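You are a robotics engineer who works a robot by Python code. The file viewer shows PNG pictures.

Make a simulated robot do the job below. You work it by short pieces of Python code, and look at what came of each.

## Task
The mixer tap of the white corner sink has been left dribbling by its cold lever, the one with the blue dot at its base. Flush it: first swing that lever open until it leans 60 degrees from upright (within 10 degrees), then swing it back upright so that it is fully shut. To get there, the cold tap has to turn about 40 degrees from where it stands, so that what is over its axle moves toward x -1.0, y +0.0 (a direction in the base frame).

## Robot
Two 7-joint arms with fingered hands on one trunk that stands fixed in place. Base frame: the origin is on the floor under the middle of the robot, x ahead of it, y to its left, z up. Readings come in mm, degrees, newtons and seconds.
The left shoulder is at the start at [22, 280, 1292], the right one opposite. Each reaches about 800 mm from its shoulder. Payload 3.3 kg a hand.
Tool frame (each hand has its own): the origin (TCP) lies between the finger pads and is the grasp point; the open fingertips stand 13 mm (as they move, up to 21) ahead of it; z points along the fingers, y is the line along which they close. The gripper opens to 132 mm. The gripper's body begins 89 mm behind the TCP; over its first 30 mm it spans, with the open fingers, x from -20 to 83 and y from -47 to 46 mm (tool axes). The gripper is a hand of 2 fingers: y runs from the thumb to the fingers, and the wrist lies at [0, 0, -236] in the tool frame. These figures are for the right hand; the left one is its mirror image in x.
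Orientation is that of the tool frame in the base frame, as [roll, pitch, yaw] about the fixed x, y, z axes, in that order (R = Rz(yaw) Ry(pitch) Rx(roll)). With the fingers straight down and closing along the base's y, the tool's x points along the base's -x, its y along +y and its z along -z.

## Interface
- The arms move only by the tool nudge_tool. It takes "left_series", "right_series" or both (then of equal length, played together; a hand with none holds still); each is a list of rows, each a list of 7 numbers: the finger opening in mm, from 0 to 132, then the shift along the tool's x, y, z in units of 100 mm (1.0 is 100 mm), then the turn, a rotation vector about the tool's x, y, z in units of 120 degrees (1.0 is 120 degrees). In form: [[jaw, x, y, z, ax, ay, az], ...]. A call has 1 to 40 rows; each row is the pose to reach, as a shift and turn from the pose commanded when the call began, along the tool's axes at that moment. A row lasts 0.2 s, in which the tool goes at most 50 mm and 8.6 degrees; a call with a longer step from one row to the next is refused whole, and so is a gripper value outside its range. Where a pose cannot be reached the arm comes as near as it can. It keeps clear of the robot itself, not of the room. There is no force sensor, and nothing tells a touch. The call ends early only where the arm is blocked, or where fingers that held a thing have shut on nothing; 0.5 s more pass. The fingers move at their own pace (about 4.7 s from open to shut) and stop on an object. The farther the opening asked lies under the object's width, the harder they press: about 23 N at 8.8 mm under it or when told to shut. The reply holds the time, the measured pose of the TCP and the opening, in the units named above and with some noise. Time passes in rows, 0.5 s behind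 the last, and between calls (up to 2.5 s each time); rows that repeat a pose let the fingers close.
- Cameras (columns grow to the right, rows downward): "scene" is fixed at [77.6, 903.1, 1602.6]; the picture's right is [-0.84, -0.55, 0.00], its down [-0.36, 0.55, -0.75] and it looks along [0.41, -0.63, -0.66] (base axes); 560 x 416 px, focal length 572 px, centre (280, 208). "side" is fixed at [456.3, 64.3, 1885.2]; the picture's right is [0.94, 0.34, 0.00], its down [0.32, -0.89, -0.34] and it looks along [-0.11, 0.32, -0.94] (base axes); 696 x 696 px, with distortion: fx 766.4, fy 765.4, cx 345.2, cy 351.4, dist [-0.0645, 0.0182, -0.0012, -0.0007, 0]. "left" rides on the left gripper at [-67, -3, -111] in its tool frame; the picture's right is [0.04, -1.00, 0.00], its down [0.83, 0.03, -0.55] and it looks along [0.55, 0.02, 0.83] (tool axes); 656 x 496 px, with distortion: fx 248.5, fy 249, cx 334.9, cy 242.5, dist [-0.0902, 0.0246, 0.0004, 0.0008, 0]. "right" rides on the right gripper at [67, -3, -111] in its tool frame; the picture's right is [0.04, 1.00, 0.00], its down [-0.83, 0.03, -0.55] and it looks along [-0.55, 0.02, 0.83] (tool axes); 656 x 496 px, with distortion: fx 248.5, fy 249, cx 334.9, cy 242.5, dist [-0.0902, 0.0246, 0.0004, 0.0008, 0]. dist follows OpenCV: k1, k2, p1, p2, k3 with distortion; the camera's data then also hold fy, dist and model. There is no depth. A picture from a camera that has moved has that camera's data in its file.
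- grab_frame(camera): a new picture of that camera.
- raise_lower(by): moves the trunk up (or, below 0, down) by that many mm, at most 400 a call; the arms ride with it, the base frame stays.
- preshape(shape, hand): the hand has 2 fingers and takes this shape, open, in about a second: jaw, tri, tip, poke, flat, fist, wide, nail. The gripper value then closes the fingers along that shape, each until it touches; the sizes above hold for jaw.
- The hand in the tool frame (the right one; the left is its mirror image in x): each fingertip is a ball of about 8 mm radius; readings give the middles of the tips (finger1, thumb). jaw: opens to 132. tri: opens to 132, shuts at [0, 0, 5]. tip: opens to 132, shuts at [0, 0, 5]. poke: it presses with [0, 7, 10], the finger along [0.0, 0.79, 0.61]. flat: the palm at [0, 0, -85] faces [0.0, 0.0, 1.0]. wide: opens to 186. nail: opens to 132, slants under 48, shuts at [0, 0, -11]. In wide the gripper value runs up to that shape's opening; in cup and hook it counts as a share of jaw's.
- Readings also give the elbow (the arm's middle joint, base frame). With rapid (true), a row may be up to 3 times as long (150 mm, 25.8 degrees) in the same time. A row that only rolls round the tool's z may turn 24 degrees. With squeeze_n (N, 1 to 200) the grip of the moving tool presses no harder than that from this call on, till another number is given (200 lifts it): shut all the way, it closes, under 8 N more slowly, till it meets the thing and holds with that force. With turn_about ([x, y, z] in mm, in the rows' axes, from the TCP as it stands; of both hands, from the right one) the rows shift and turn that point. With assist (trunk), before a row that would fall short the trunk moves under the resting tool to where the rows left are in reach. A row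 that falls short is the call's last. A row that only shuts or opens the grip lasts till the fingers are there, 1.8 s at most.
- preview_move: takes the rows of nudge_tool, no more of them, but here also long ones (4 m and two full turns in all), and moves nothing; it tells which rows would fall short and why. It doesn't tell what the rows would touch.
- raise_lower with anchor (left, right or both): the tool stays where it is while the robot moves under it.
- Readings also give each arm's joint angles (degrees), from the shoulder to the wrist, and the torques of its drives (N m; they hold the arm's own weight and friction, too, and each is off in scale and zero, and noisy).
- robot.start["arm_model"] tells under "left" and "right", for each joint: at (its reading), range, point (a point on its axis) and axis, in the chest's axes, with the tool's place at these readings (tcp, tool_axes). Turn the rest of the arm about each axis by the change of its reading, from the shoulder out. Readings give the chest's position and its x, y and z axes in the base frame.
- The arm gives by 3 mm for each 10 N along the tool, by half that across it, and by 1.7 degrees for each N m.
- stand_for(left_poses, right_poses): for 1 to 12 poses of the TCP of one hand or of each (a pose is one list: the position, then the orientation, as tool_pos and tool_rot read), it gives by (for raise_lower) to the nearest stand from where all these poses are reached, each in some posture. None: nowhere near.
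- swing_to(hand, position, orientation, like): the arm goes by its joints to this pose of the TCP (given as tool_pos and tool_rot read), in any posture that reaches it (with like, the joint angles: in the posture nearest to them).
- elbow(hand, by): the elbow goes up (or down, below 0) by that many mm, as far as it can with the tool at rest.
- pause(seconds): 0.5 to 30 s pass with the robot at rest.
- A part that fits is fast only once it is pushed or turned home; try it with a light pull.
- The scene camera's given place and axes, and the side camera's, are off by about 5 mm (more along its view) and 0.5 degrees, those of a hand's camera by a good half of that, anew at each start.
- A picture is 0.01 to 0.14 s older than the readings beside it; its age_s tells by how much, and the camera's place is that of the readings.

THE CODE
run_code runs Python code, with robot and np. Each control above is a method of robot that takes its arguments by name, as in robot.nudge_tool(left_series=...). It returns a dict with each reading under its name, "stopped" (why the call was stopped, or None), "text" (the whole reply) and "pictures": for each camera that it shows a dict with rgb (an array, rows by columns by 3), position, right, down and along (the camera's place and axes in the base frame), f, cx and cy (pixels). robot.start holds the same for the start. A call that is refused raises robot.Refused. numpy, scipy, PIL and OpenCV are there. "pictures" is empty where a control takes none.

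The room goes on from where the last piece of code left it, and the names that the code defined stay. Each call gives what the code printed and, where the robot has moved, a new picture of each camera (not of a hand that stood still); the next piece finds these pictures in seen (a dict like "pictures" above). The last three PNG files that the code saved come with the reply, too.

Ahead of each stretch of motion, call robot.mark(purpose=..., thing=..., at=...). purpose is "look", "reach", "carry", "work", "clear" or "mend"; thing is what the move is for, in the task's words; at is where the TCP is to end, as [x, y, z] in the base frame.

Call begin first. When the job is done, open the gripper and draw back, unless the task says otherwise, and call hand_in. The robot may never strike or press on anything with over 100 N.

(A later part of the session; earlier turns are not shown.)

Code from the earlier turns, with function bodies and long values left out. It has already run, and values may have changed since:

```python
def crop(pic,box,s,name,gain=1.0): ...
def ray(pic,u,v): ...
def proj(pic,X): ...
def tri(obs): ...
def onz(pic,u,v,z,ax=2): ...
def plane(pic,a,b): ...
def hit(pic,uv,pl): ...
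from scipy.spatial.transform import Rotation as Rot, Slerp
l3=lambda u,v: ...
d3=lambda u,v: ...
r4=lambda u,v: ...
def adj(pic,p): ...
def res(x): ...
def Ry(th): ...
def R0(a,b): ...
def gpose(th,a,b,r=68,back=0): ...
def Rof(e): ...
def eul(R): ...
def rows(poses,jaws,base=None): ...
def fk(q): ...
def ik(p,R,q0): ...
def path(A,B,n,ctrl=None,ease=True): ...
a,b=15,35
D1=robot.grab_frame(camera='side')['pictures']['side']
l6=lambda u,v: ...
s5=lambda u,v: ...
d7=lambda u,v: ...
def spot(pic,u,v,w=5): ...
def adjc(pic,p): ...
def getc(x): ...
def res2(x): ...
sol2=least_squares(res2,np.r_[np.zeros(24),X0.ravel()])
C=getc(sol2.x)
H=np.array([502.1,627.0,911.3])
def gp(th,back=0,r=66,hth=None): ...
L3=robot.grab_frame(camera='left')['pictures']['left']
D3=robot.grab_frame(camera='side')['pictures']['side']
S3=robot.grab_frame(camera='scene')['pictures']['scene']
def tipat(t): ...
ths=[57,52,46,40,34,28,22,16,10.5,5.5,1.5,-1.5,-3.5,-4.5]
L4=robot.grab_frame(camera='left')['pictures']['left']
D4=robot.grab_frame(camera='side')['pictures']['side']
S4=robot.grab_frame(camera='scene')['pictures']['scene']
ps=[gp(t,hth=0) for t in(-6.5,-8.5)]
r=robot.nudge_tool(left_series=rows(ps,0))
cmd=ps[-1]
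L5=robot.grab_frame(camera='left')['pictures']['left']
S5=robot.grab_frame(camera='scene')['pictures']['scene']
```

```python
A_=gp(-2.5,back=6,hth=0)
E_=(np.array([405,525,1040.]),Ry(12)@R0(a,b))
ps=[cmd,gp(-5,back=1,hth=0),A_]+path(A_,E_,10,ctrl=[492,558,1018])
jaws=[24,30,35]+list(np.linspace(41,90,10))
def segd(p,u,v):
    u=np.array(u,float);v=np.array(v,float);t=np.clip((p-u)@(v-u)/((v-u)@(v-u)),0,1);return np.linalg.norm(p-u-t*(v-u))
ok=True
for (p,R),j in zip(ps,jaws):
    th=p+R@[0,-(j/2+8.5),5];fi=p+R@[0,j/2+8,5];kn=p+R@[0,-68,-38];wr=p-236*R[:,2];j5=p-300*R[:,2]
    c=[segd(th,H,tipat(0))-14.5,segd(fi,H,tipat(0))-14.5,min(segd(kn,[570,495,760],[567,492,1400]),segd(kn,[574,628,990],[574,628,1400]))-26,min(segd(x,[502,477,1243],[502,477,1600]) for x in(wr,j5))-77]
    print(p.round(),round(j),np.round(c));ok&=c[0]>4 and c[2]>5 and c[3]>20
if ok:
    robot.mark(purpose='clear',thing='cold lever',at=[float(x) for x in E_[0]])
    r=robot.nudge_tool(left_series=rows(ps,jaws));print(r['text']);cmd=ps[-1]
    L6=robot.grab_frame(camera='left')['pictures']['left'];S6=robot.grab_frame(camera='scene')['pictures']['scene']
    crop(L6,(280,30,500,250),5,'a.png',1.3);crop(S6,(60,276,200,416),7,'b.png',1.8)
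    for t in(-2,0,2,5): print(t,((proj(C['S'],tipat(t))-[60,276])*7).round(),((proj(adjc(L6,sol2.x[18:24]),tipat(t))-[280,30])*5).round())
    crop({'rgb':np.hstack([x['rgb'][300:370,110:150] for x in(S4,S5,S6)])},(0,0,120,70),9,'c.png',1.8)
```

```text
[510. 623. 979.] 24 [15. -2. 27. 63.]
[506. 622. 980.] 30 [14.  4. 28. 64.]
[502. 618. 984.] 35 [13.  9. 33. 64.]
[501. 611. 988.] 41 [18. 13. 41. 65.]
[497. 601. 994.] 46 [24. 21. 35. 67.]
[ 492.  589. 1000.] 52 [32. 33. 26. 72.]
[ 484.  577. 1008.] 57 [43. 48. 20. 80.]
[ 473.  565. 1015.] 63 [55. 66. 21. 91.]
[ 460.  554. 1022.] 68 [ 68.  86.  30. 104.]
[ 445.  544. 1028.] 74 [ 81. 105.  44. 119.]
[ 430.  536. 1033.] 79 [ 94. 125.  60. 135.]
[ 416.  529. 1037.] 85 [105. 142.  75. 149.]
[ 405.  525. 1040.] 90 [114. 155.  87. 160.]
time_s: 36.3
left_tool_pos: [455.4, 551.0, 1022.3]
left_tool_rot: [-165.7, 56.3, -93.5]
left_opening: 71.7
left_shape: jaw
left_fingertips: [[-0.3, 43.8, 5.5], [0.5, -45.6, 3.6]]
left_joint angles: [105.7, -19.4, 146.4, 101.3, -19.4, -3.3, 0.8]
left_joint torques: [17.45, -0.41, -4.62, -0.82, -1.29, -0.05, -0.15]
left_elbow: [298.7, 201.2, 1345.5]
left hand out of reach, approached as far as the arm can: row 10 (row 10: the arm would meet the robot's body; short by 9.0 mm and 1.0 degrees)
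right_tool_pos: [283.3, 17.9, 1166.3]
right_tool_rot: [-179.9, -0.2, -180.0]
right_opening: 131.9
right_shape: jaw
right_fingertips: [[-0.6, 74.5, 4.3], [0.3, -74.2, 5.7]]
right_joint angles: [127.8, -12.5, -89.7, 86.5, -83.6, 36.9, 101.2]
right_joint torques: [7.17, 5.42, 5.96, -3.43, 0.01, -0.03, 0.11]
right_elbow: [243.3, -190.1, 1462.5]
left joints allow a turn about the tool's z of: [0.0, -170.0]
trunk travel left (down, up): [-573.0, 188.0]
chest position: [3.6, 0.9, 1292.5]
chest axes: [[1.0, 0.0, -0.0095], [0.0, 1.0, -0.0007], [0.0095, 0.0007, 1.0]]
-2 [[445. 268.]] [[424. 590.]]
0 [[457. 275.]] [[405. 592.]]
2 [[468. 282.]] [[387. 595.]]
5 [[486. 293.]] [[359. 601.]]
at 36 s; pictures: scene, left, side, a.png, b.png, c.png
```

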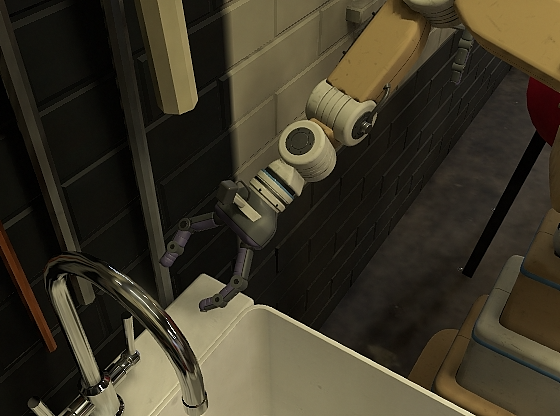

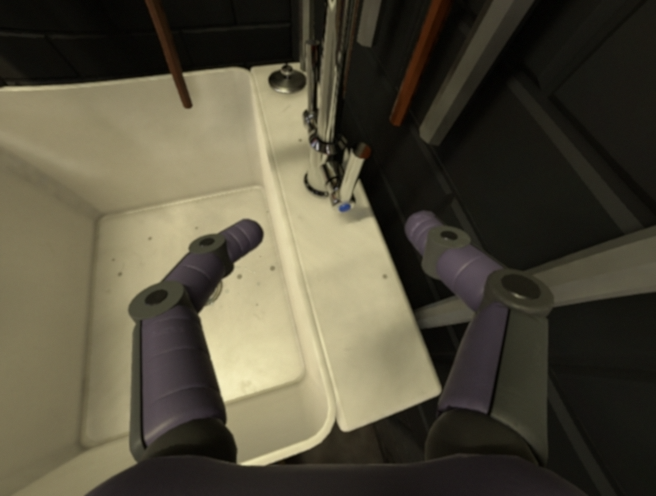

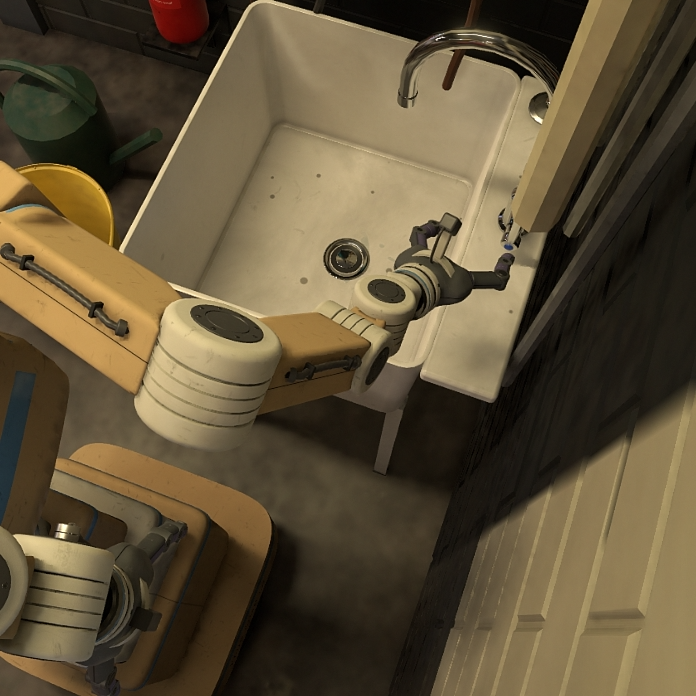

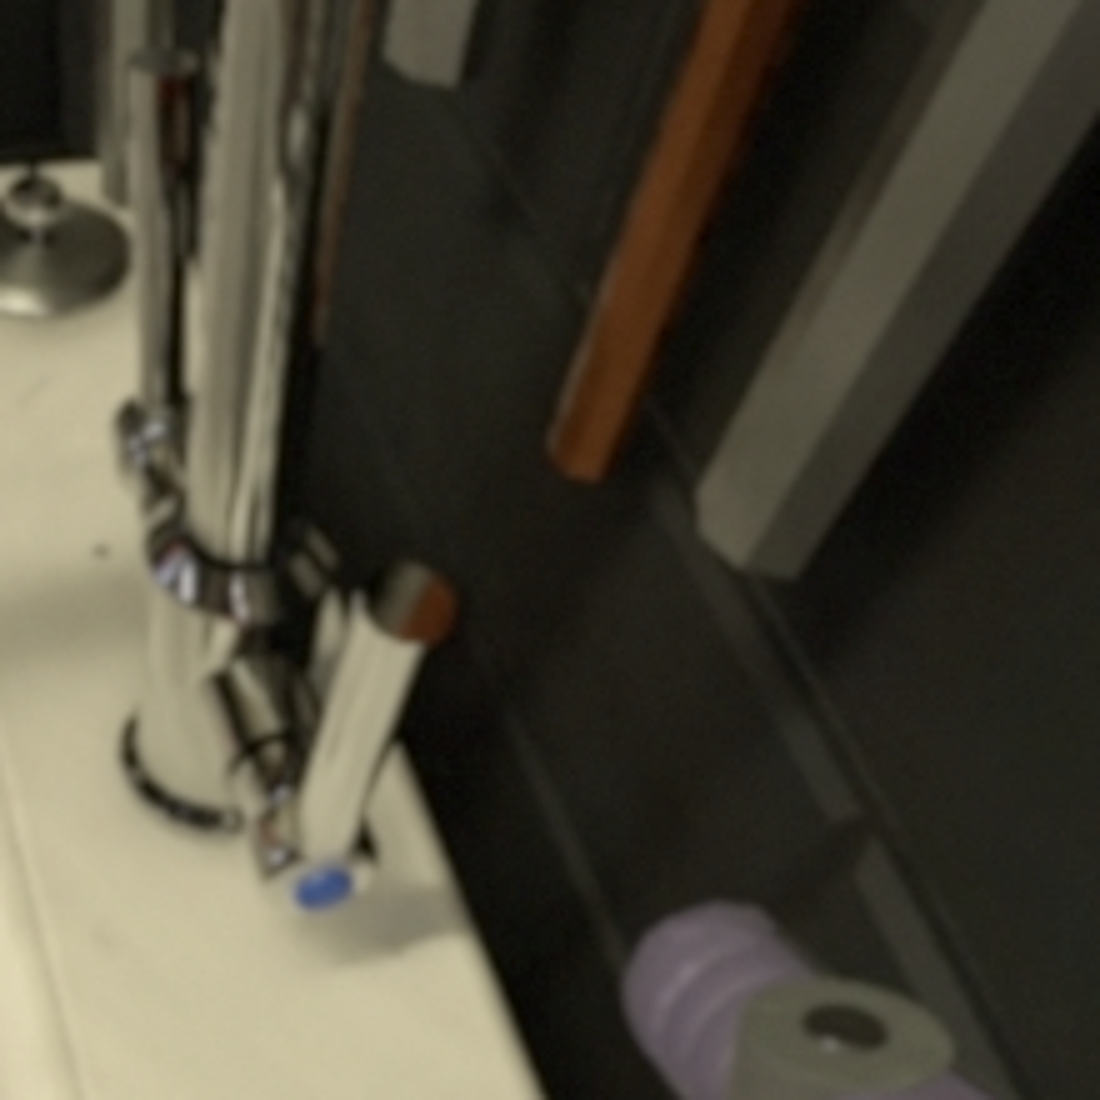

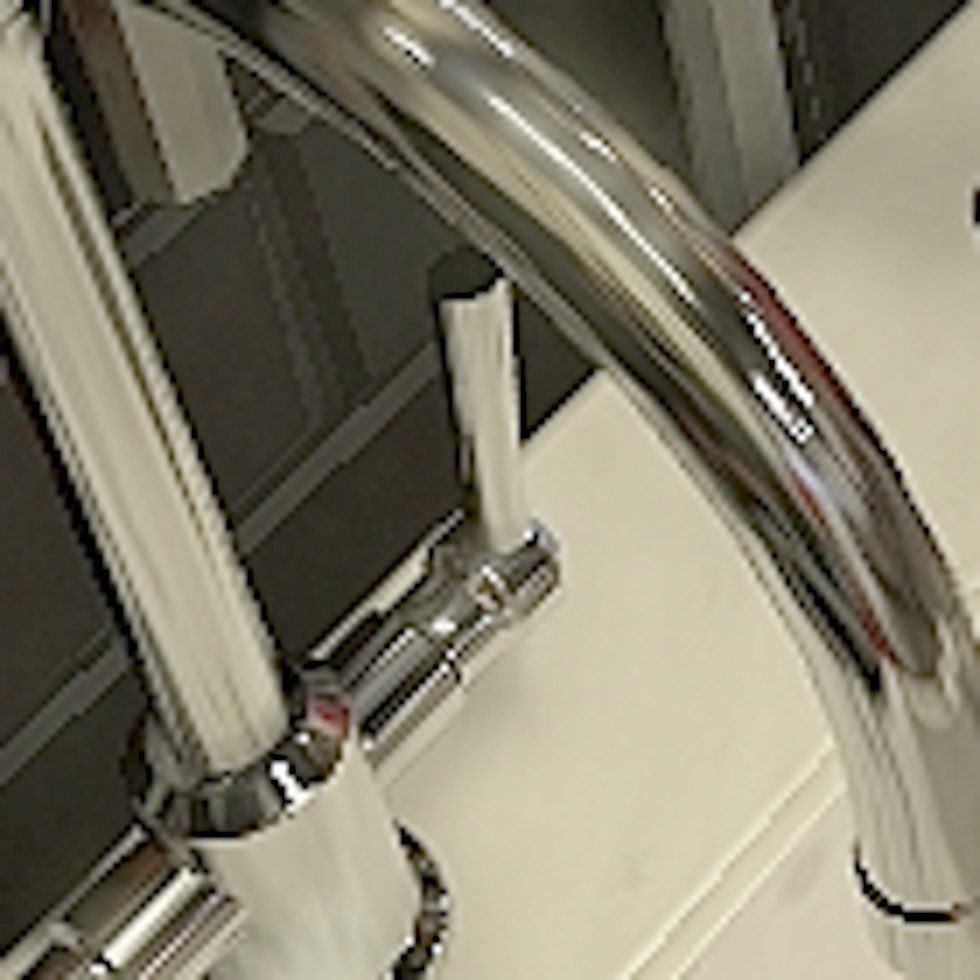

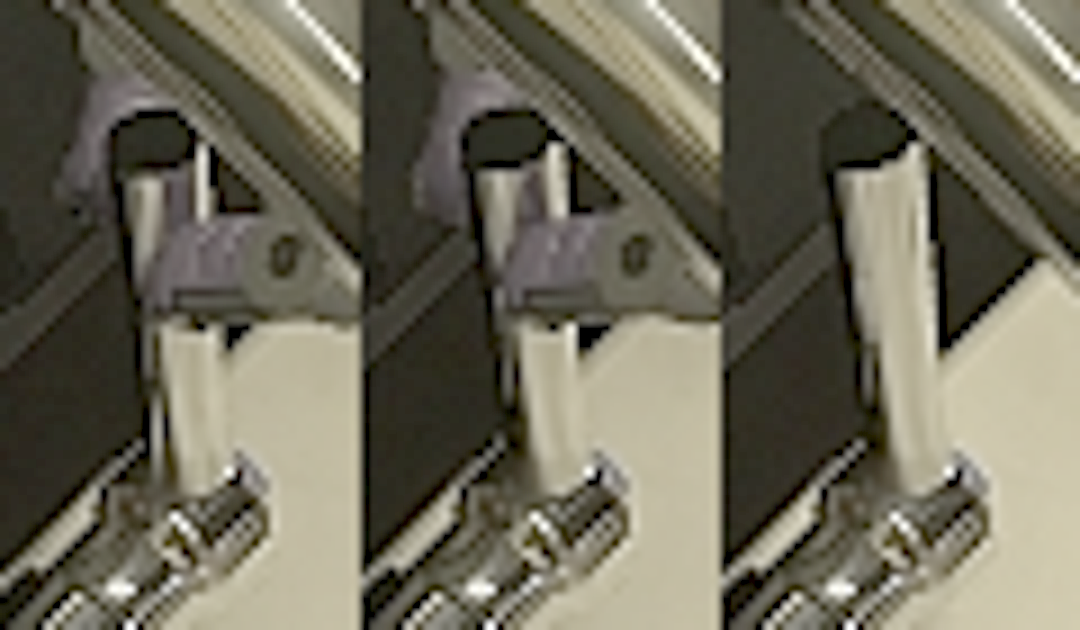

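```python
cmd=(np.array(r['left_tool_pos']),Rof(r['left_tool_rot']))
Rs=Rof(robot.start['left_tool_rot'])
E_=(np.array([412,525,1085.]),Slerp([0,1],Rot.from_matrix([cmd[1],Rs]))(.25).as_matrix())
ps=path(cmd,E_,5);rw=rows(ps,list(np.linspace(77,99,5)))
pv=robot.preview_move(left_series=rw)['text'];print(pv)
if pv.startswith('every row'):
    robot.mark(purpose='clear',thing='cold lever',at=[float(x) for x in E_[0]])
    r=robot.nudge_tool(left_series=rw);print(r['text'])
fr=[robot.grab_frame(camera='side')['pictures']['side']['rgb'][70:290,330:450] for _ in range(2)]
crop({'rgb':np.hstack([D1['rgb'][70:290,330:450]]+fr)},(0,0,360,220),3,'a.png',1.1)
S7=robot.grab_frame(camera='scene')['pictures']['scene']
crop({'rgb':np.hstack([x['rgb'][300:370,110:150] for x in(S5,S6,S7)])},(0,0,120,70),9,'c.png',1.8)
```

```text
left hand would fall short: row 1, 2, 3, 4, 5 (row 1: the arm would meet the robot's body; short by 12.0 mm and 3.0 degrees; another posture of the arm reaches the last pose; with assist the robot looks for a place from which the rows are in reach)
left fingertips at the last pose, as now bent (base frame): [[374.0, 550.0, 1085.0], [449.0, 502.0, 1084.0]]
at 36 s; pictures: scene, side, a.png, c.png
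```

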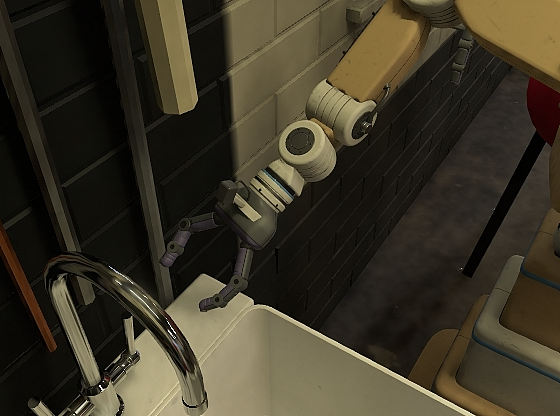

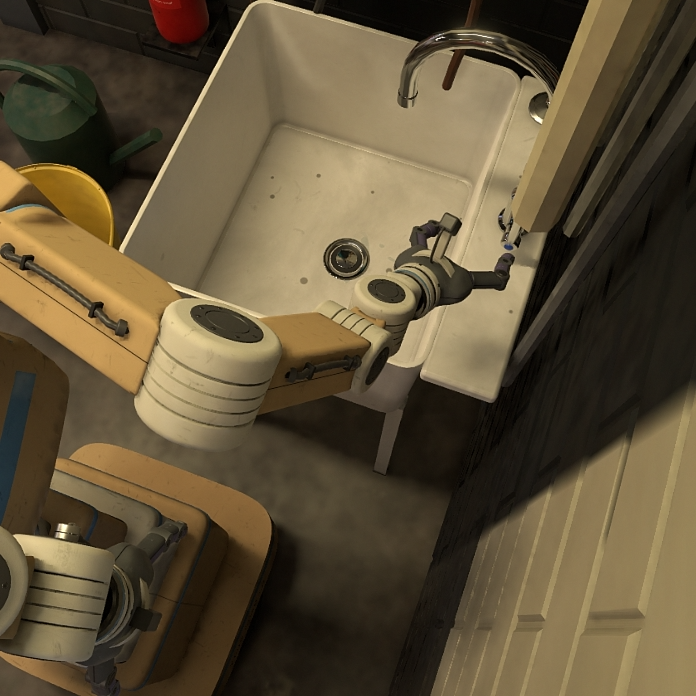

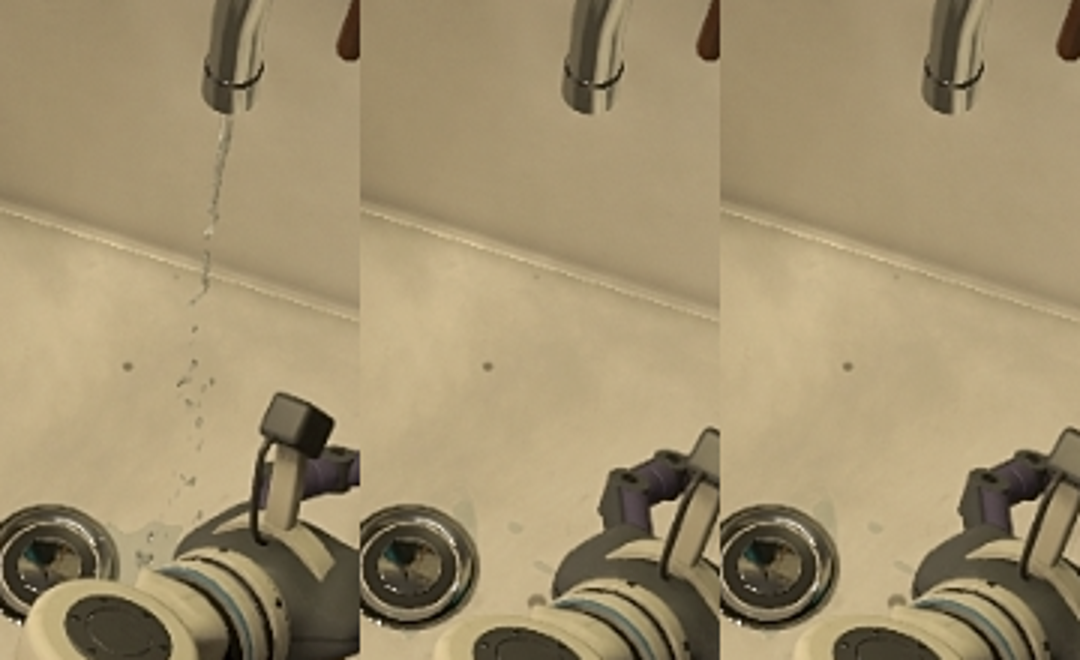

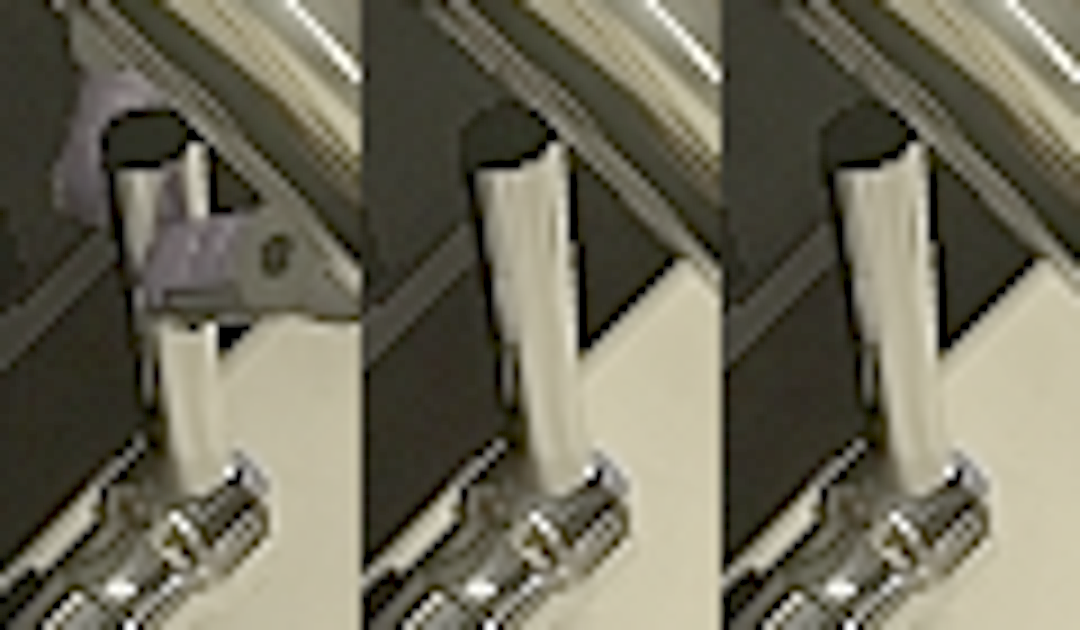

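Request:
hand_in()

```text
Handed in.
```

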